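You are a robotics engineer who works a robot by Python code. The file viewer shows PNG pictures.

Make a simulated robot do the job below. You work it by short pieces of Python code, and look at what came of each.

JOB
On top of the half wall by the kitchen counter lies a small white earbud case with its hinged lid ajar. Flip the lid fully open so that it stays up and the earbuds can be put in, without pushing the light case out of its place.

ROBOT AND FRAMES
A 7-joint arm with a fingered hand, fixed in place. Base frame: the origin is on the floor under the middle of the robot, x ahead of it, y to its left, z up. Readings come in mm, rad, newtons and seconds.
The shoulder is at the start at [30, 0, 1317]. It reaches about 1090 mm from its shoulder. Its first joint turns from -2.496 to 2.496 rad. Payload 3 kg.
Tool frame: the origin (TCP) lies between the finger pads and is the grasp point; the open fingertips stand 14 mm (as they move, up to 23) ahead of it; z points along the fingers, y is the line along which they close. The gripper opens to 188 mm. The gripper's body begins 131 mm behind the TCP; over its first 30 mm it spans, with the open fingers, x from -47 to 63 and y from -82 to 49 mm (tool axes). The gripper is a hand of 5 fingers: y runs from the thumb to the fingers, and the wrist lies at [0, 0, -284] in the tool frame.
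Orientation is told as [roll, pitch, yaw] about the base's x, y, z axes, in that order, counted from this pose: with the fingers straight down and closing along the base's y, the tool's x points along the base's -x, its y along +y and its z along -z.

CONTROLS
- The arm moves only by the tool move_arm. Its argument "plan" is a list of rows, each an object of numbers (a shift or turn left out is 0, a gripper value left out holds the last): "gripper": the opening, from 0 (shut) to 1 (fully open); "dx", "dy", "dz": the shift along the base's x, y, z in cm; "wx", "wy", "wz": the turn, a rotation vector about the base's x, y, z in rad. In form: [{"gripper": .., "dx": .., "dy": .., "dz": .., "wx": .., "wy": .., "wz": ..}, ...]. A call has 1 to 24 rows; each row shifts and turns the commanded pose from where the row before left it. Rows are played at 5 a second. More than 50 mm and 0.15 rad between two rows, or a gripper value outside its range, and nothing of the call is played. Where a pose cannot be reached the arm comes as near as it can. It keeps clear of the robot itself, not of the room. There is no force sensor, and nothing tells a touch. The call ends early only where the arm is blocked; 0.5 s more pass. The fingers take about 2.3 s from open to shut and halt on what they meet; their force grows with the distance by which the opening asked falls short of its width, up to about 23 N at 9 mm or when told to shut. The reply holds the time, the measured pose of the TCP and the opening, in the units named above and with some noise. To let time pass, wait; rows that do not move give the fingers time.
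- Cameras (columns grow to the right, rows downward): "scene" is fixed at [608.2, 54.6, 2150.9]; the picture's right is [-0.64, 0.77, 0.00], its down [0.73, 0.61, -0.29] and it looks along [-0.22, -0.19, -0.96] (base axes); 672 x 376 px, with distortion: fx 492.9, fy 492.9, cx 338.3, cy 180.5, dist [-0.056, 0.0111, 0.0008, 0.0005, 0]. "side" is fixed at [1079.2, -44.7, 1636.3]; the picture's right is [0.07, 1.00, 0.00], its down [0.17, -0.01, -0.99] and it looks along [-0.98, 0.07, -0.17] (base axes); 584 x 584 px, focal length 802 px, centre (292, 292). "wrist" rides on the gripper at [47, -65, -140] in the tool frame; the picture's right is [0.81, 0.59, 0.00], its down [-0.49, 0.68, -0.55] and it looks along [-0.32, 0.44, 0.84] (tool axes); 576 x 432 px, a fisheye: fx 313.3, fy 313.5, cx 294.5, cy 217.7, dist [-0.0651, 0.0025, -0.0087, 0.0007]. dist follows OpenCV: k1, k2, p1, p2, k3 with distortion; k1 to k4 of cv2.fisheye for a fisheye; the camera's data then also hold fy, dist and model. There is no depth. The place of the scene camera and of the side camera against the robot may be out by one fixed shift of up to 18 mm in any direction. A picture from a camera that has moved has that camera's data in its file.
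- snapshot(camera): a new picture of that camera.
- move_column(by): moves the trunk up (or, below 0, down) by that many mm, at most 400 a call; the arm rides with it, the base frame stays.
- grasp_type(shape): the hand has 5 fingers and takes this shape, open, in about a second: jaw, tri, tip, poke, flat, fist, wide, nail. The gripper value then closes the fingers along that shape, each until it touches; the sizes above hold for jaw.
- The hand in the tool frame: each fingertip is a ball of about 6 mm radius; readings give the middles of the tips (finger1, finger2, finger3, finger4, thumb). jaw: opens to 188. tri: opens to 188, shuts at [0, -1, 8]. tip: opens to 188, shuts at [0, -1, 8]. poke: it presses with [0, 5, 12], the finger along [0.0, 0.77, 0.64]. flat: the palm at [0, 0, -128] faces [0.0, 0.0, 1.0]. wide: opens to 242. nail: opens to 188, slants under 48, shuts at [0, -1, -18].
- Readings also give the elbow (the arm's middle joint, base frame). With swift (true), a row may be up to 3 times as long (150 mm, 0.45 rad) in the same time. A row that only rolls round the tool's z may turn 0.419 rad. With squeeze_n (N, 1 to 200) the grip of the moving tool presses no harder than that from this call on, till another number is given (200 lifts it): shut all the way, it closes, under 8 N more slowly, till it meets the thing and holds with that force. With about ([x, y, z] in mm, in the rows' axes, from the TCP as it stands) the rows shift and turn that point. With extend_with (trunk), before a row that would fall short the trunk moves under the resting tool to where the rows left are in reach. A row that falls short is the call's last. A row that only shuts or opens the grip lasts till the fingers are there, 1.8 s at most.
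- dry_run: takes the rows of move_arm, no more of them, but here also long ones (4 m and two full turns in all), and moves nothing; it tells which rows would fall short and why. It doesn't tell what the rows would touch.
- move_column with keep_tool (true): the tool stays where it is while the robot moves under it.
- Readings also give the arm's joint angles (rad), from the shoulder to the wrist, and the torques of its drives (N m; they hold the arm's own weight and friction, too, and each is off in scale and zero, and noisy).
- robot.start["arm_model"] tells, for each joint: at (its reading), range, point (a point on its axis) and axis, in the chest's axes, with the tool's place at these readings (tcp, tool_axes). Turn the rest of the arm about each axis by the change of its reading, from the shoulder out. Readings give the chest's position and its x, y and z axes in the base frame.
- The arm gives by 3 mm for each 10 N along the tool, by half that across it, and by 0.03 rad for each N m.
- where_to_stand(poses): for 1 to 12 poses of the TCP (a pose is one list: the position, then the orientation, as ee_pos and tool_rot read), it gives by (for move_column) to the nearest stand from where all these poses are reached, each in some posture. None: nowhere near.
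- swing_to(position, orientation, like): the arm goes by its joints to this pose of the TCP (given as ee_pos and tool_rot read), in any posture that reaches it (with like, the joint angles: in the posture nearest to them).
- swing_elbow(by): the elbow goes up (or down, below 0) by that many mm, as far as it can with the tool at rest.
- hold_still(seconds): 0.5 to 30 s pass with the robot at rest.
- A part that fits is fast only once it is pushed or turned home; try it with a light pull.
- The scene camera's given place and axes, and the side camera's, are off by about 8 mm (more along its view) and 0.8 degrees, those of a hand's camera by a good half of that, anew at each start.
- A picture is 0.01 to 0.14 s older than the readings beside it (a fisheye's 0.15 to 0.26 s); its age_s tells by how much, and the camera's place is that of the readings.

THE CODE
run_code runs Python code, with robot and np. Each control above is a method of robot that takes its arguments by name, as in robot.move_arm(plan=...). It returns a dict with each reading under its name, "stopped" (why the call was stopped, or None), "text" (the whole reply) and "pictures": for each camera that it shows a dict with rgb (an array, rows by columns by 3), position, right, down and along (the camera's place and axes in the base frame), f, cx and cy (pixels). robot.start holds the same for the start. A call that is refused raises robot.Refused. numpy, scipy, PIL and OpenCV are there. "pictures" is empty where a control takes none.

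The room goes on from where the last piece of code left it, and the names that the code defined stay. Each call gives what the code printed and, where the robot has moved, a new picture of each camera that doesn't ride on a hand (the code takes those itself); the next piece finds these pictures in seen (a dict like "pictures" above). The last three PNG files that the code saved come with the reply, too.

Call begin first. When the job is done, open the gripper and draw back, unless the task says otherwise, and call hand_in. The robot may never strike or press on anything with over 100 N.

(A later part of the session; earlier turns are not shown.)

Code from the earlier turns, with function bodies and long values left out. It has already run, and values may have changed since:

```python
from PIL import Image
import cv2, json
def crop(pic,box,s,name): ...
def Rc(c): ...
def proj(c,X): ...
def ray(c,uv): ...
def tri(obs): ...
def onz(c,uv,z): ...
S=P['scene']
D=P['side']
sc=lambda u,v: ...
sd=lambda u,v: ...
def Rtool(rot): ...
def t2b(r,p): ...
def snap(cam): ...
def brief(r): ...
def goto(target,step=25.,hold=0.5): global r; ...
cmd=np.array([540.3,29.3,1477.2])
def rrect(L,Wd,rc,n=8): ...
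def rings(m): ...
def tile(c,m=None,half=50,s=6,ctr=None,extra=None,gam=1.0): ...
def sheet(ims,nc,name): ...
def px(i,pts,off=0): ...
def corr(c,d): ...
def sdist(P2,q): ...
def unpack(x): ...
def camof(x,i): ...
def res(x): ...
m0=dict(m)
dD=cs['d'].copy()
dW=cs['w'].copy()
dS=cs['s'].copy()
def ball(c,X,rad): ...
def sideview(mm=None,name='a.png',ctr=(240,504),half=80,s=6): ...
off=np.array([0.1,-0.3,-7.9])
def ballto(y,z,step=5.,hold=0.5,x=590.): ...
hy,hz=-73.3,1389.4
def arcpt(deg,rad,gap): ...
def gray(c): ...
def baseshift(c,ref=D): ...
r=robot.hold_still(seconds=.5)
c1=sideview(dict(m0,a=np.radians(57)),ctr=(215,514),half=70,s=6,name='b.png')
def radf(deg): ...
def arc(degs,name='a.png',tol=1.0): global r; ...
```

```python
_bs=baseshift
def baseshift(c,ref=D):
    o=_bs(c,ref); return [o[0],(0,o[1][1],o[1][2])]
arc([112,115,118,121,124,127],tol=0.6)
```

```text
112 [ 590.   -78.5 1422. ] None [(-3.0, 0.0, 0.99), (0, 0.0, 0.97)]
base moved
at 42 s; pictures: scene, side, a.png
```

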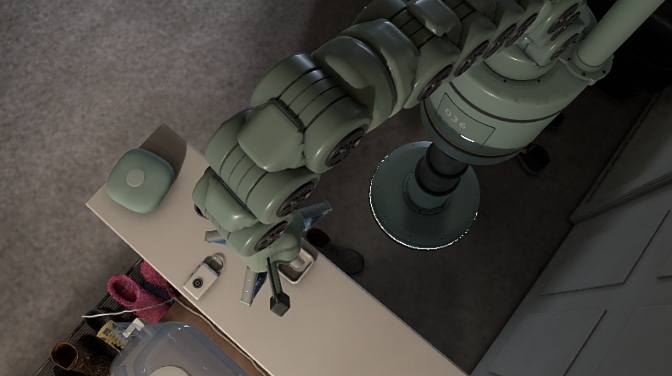

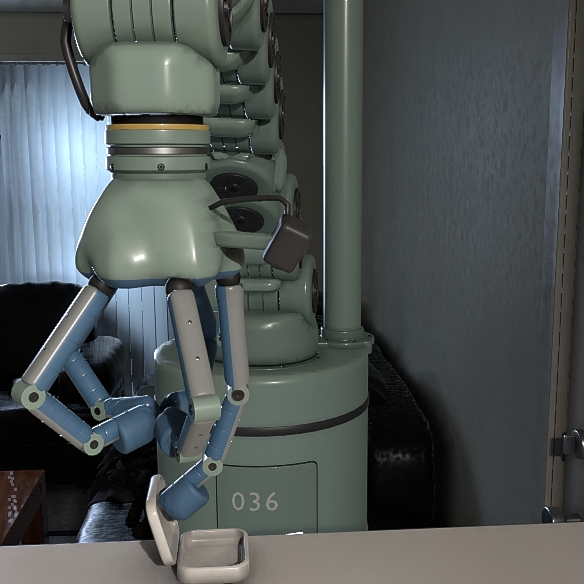

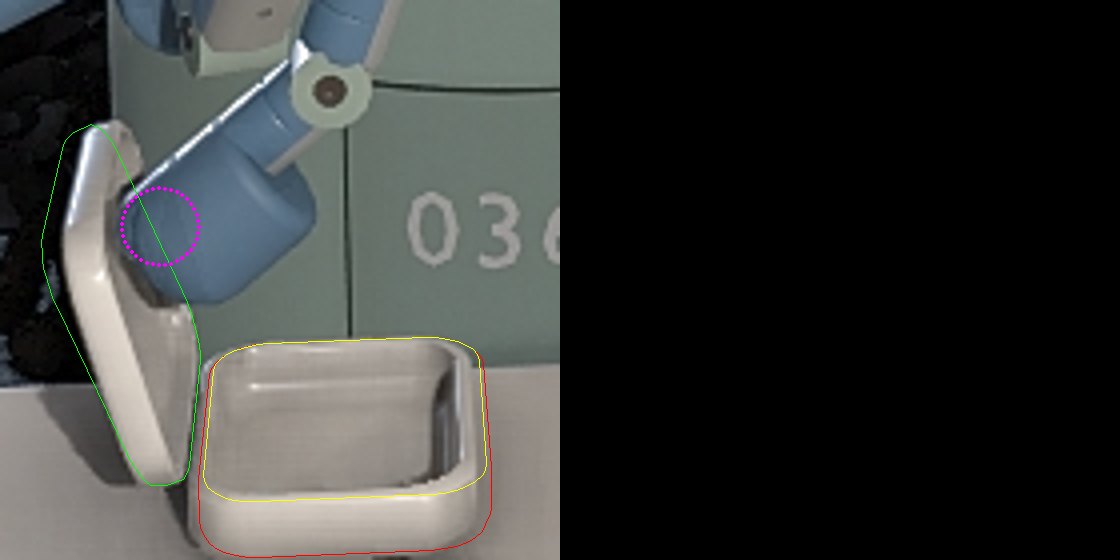

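```python
cA=corr(snap('side'),dD)
goto(cmd+[0,10,3],step=2.5,hold=1.0)
cB=corr(snap('side'),dD); print(baseshift(cA),baseshift(cB))
m1=dict(m0,y=m0['y']-1.9,a=np.radians(105))
sheet([tile(c,mm,half=60,s=6,ctr=(200,524),gam=.8)[0] for c,mm in((cA,m1),(cB,m1))],2,'a.png')
tile(cB,None,half=60,s=8,ctr=(200,524),gam=.8)[0].save('b.png')
```

```text
{'stopped': None, 'time': 43.9, 'ee_pos': [588.1, -69.0, 1433.9], 'tool_rot': [0.007, -0.002, -3.138], 'joint angles': [0.19, 0.304, -0.044, 0.098, 0.049, 0.613, 1.457], 'trunk travel left (down, up)': [-483.0, 7.0]} thumb [0.1, 0.2, 7.9] [ 588.2  -69.3 1426. ]
[(-3.0, 0.0, 0.99), (0, 0.0, 0.97)] [(-3.0, 0.0, 0.99), (0, 0.0, 0.96)]
at 44 s; pictures: scene, side, a.png, b.png
```

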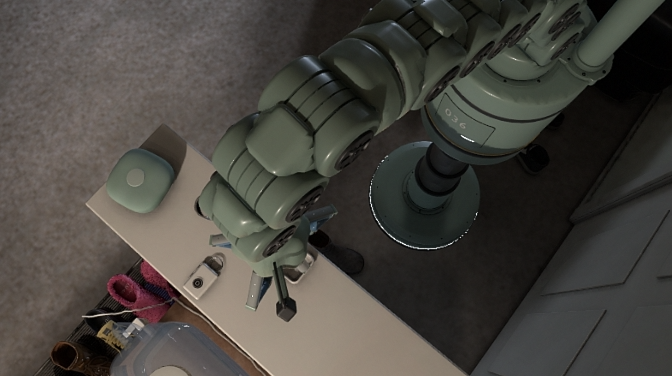

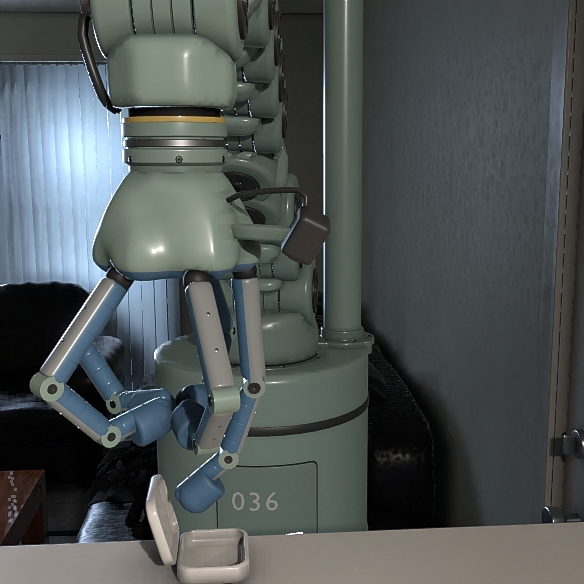

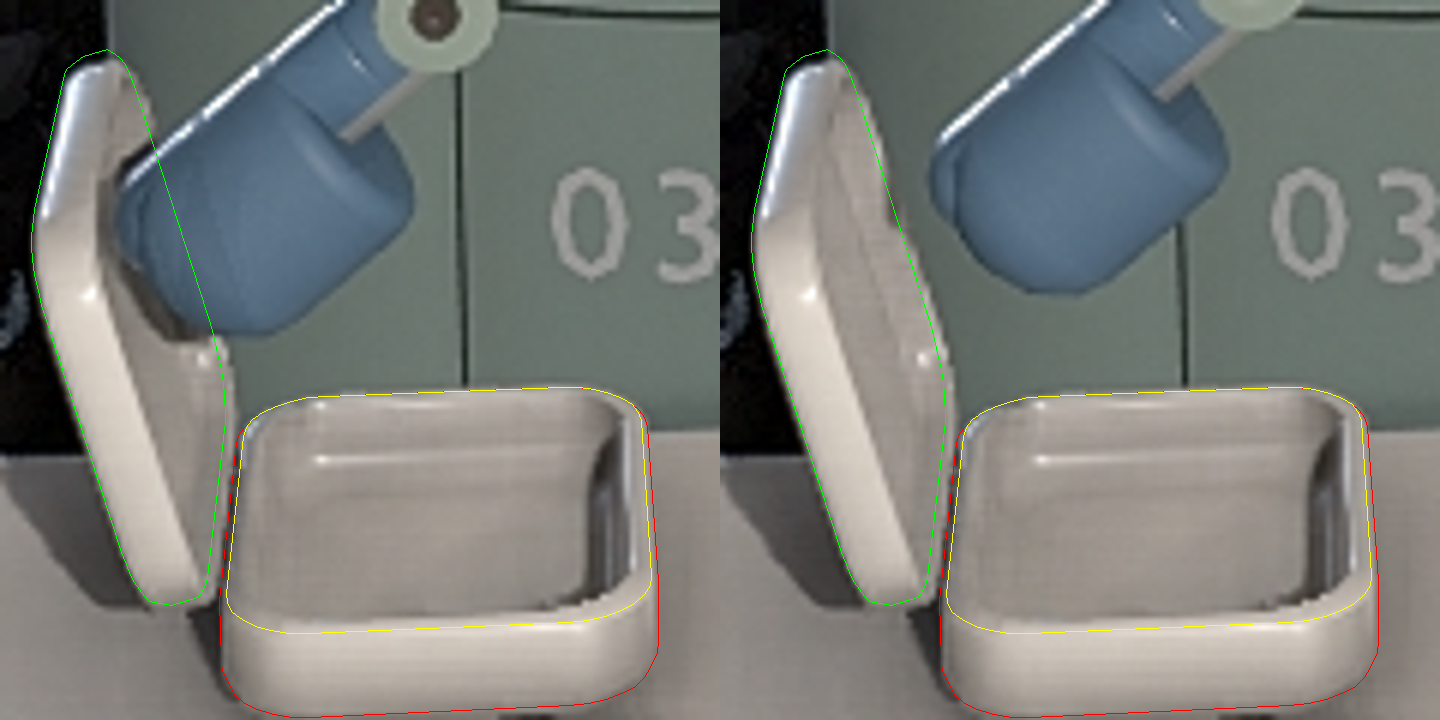

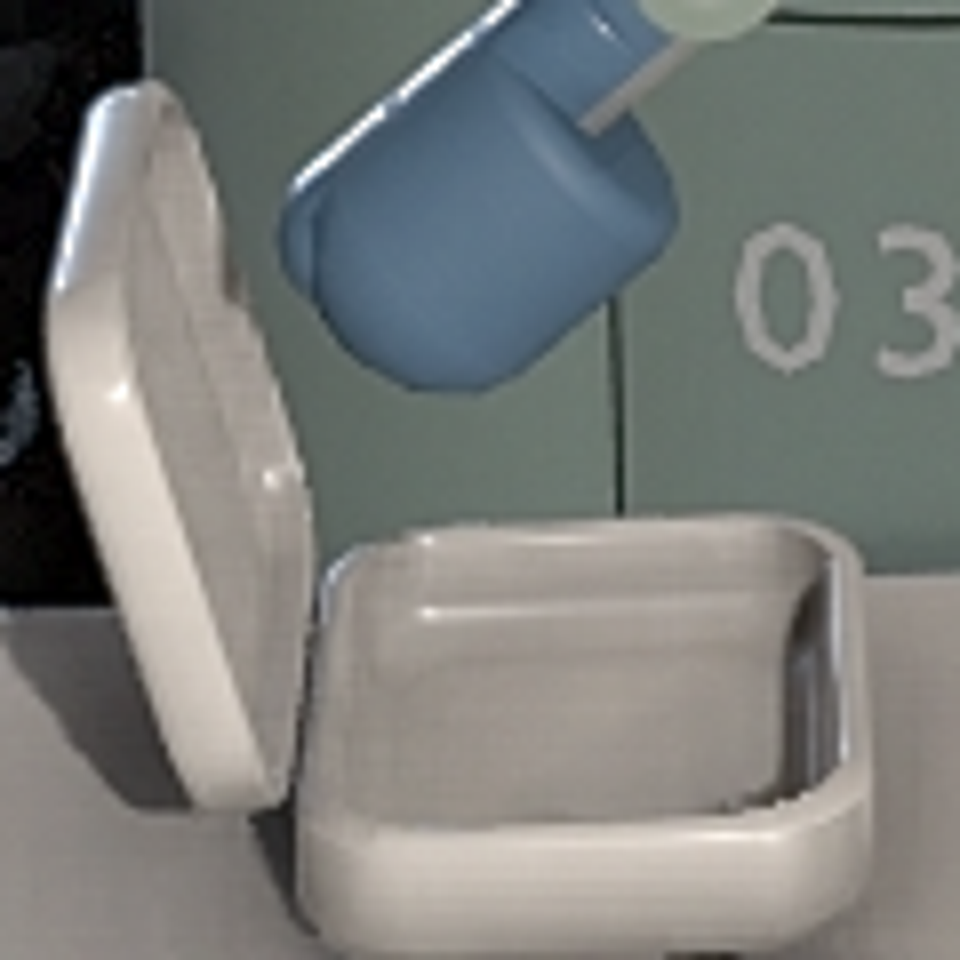

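```python
hy=-75.2
def lidshift(c,ref):
    u0,u1,v0,v1=140,156,486,520
    a=cv2.resize(gray(ref)[v0:v1,u0:u1],None,fx=4,fy=4,interpolation=cv2.INTER_CUBIC)
    b=cv2.resize(gray(c)[v0-8:v1+8,u0-14:u1+8],None,fx=4,fy=4,interpolation=cv2.INTER_CUBIC)
    s=cv2.matchTemplate(b,a,cv2.TM_CCOEFF_NORMED); _,mx,_,l=cv2.minMaxLoc(s); return (l[0]/4-14,l[1]/4-8,round(mx,2))
ballto(*arcpt(105,47,13),step=3,hold=0)
ballto(*arcpt(105,47,9),step=1.5)
ims=[]
for i in range(10):
    d=np.array([0,-.9,-.43])*.8
    r=robot.move_arm(plan=[{'dy':d[1]/10,'dz':d[2]/10}]); cmd[:]+=d
    r=robot.hold_still(seconds=.5)
    c=corr(snap('side'),dD); X=t2b(r,r['fingertips'][4]); bs=baseshift(c,cB); ls=lidshift(c,cB)
    print(i,X.round(1),bs,ls)
    ims.append(tile(c,m1,half=70,s=4,ctr=(200,514),gam=.8)[0])
    if max(abs(v) for b in bs for v in b[:2])>.6: break
sheet(ims[-3:],3,'a.png')
```

```text
{'stopped': None, 'time': 45.2, 'ee_pos': [588.3, -72.6, 1445.9], 'tool_rot': [0.005, -0.003, -3.137], 'joint angles': [0.194, 0.311, -0.04, 0.077, 0.044, 0.634, 1.45], 'trunk travel left (down, up)': [-483.0, 7.0]} thumb [0.1, 0.2, 7.9] [ 588.4  -72.8 1438. ]
{'stopped': None, 'time': 46.7, 'ee_pos': [590.2, -76.7, 1445.5], 'tool_rot': [0.005, 0.0, -3.136], 'joint angles': [0.197, 0.311, -0.038, 0.077, 0.042, 0.634, 1.443], 'trunk travel left (down, up)': [-483.0, 7.0]} thumb [0.1, 0.2, 7.9] [ 590.3  -76.9 1437.6]
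0 [ 588.3  -78.3 1435.9] [(0.0, 0.0, 1.0), (0, 0.0, 1.0)] (0.0, 0.0, 1.0)
1 [ 588.3  -78.3 1435.9] [(0.0, 0.0, 1.0), (0, 0.0, 1.0)] (0.0, 0.0, 1.0)
2 [ 589.1  -80.6 1435.8] [(0.0, 0.0, 1.0), (0, 0.0, 1.0)] (0.0, 0.0, 1.0)
3 [ 589.4  -81.4 1436.5] [(0.0, 0.0, 1.0), (0, 0.0, 1.0)] (0.0, -0.25, 1.0)
4 [ 588.7  -80.3 1434.7] [(-2.0, 0.0, 1.0), (0, 0.0, 1.0)] (-2.0, -0.25, 0.99)
at 52 s; pictures: scene, side, a.png
```

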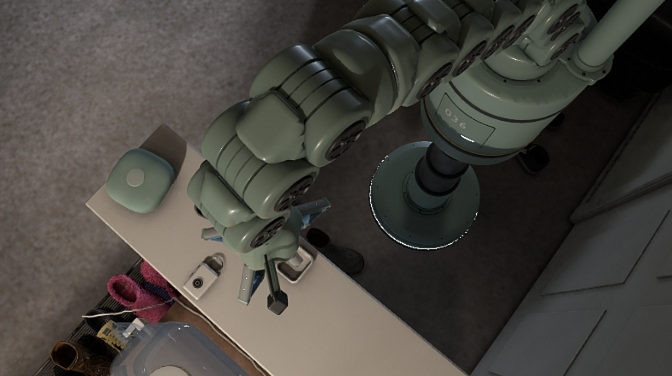

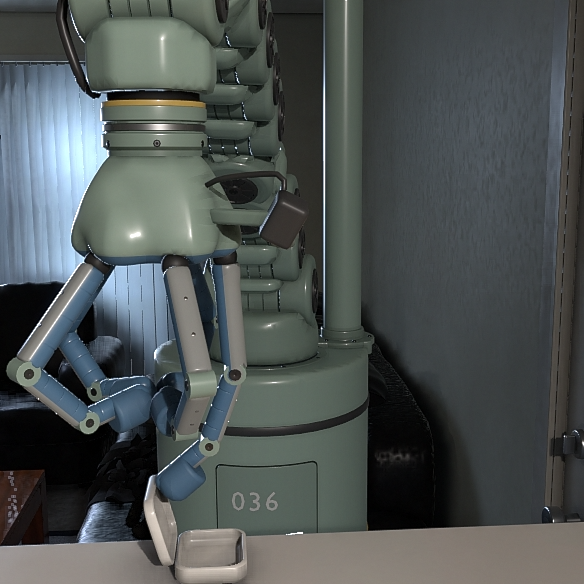

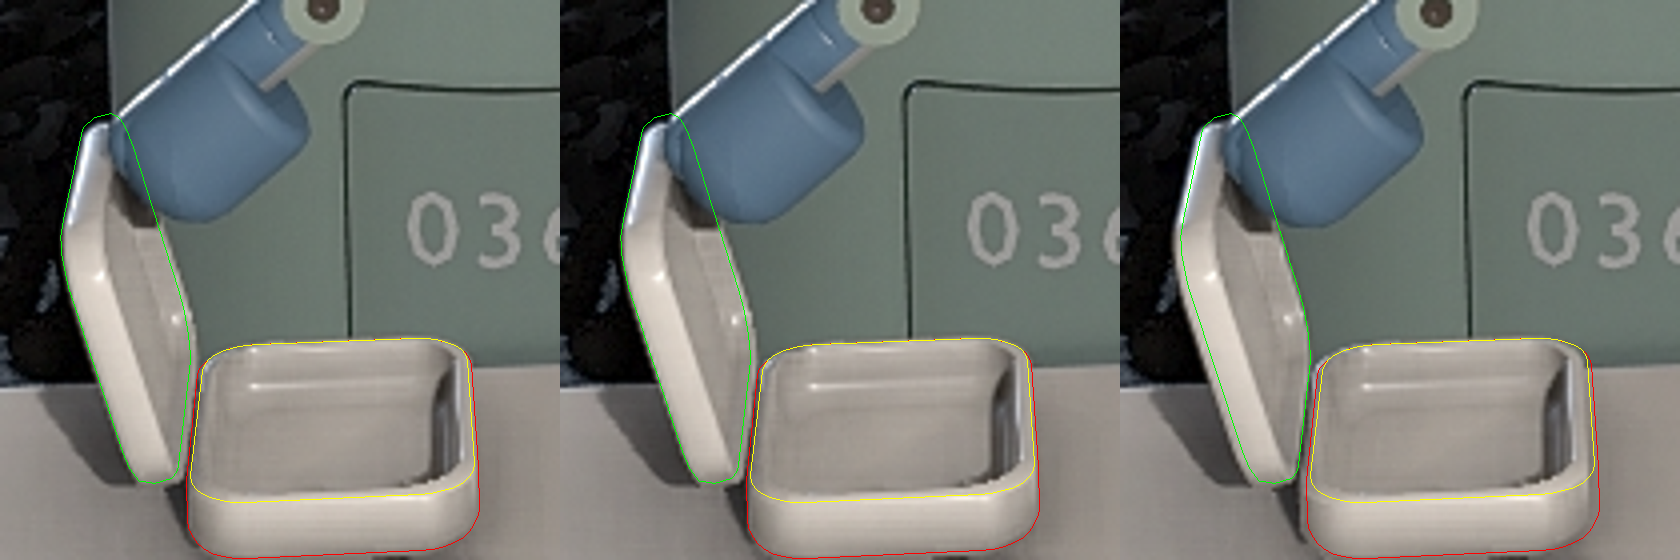

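```python
goto(cmd+[0,12,6],step=3,hold=0)
goto([575,-50,1475],step=10,hold=0)
goto([540,-70,1477],step=20)
wv=corr(snap('wrist'),dW)
goto([500,20,1500],step=25,hold=0)
goto([460,90,1535],step=25)
r=robot.grasp_type(shape='jaw')
r=robot.hold_still(seconds=5); print(r['text'])
c=corr(snap('side'),dD); s2=corr(snap('scene'),dS)
print(baseshift(c),lidshift(c,cB))
m2=dict(m0,y=m0['y']-3.1,a=np.radians(105))
sheet([tile(c,m2,half=60,s=5,ctr=(200,524),gam=.8)[0],tile(wv,m2,half=60,s=5,ctr=proj(wv,[590,-60,1395])[0],gam=.8)[0],tile(s2,m2,half=30,s=10,ctr=(290,260),gam=.8)[0]],3,'a.png')
sheet([Image.fromarray(np.asarray(x['rgb']).astype(np.uint8)).crop((60,100,360,376)).resize((600,552)) for x in (S,s2)],2,'b.png')
```

```text
{'stopped': None, 'time': 53.1, 'ee_pos': [588.2, -67.5, 1450.8], 'tool_rot': [0.007, 0.001, -3.136], 'joint angles': [0.187, 0.309, -0.042, 0.073, 0.045, 0.639, 1.461], 'trunk travel left (down, up)': [-483.0, 7.0]} thumb [0.1, 0.2, 7.9] [ 588.3  -67.8 1442.9]
{'stopped': None, 'time': 54.4, 'ee_pos': [573.8, -49.3, 1474.2], 'tool_rot': [0.007, 0.001, -3.136], 'joint angles': [0.166, 0.286, -0.045, 0.084, 0.058, 0.649, 1.491], 'trunk travel left (down, up)': [-483.0, 7.0]} thumb [0.1, 0.2, 7.9] [ 573.9  -49.6 1466.3]
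{'stopped': None, 'time': 56.1, 'ee_pos': [538.8, -68.1, 1478.2], 'tool_rot': [0.006, -0.001, -3.137], 'joint angles': [0.185, 0.229, -0.033, 0.164, 0.047, 0.599, 1.435], 'trunk travel left (down, up)': [-483.0, 7.0]} thumb [0.1, 0.2, 7.9] [ 538.9  -68.3 1470.3]
{'stopped': None, 'time': 57.6, 'ee_pos': [500.0, 21.5, 1499.7], 'tool_rot': [0.008, 0.001, -3.137], 'joint angles': [0.082, 0.171, -0.082, 0.216, 0.136, 0.586, 1.588], 'trunk travel left (down, up)': [-483.0, 7.0]} thumb [0.1, 0.2, 7.9] [ 500.1   21.2 1491.8]
{'stopped': None, 'time': 59.4, 'ee_pos': [459.7, 91.9, 1534.6], 'tool_rot': [0.006, -0.002, -3.137], 'joint angles': [-0.002, 0.136, -0.119, 0.216, 0.222, 0.616, 1.726], 'trunk travel left (down, up)': [-483.0, 7.0]} thumb [0.1, 0.2, 7.9] [ 459.8   91.7 1526.7]
time: 65.5
ee_pos: [459.8, 91.8, 1534.6]
tool_rot: [0.006, -0.001, -3.137]
grip_width: 187.6
shape: jaw
fingertips: [[95.2, -30.9, 7.5], [59.1, 81.0, 8.0], [-58.9, 81.4, 8.0], [-95.2, -30.3, 7.5], [0.2, -100.2, 8.4]]
joint angles: [-0.002, 0.136, -0.119, 0.216, 0.222, 0.616, 1.726]
joint torques: [0.29, -11.59, 1.05, -3.62, -0.16, -0.09, 0.08]
elbow: [257.8, 56.1, 1857.9]
trunk travel left (down, up): [-483.0, 7.0]
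chest position: [-0.7, -0.6, 1458.5]
chest axes: [[1.0, 0.0, 0.0], [0.0, 1.0, 0.0], [0.0, 0.0, 1.0]]
[(-5.0, 0.0, 0.98), (0, 0.0, 0.95)] (-2.0, -0.25, 0.99)
at 66 s; pictures: scene, side, a.png, b.png
```

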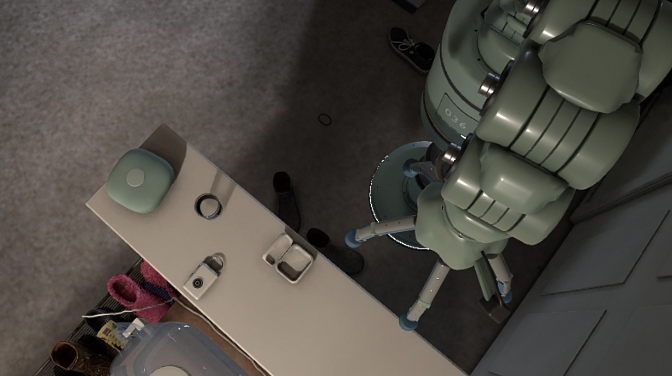

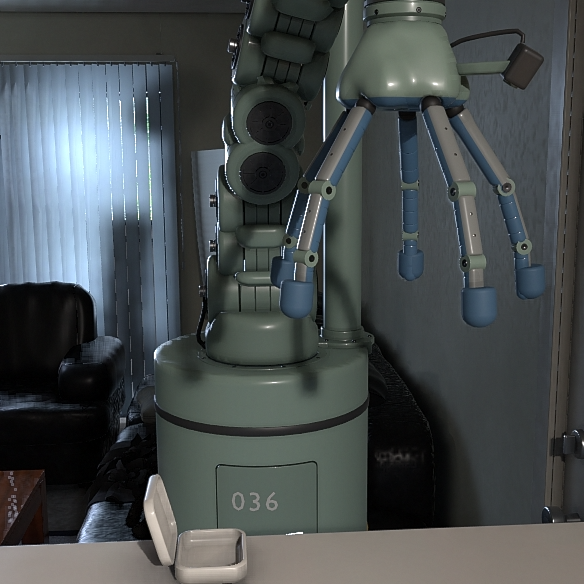

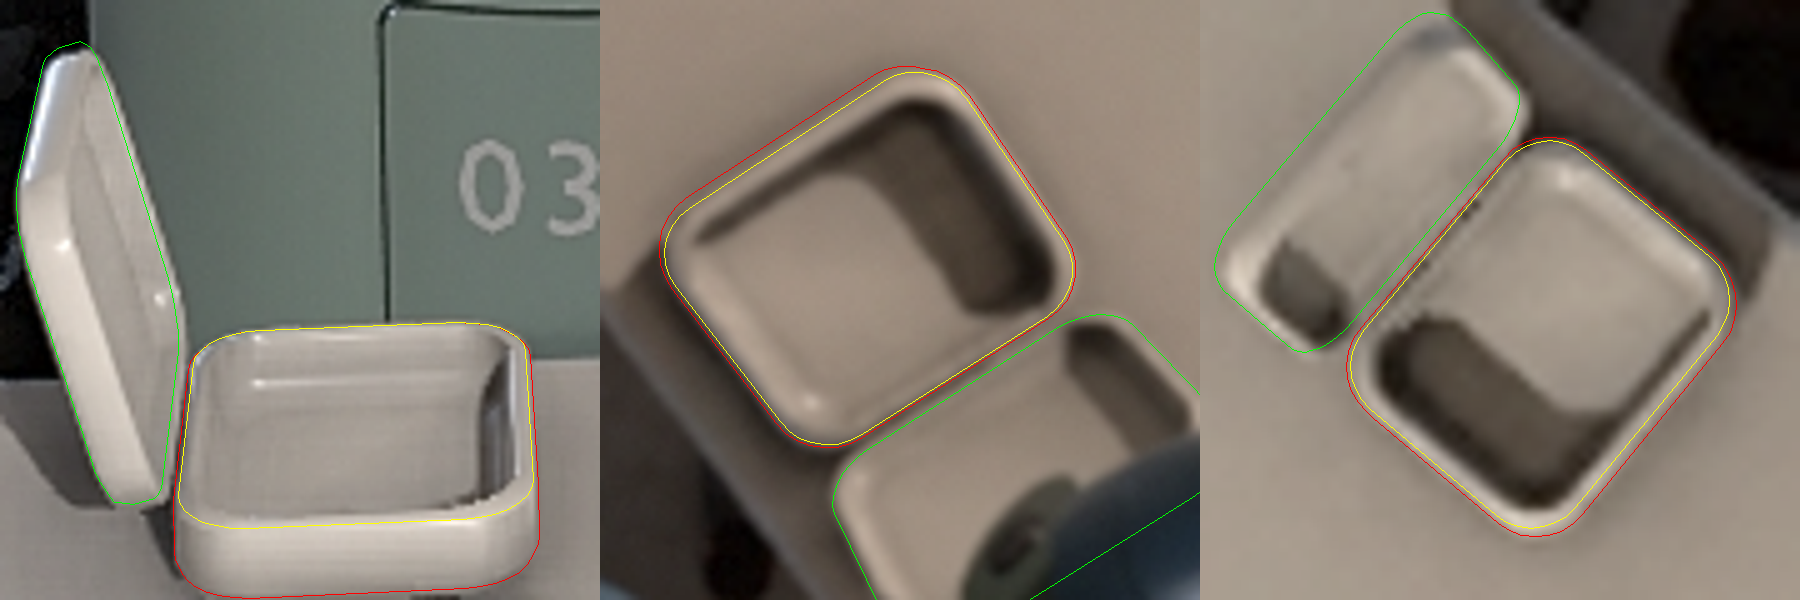

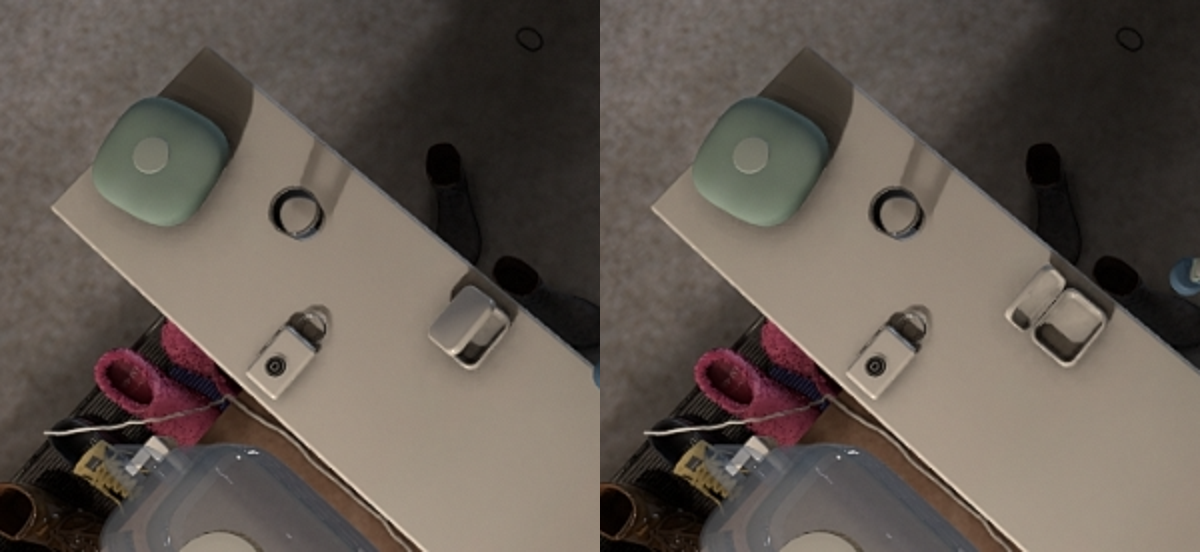

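Request:
hand_in()

```text
Handed in.
```

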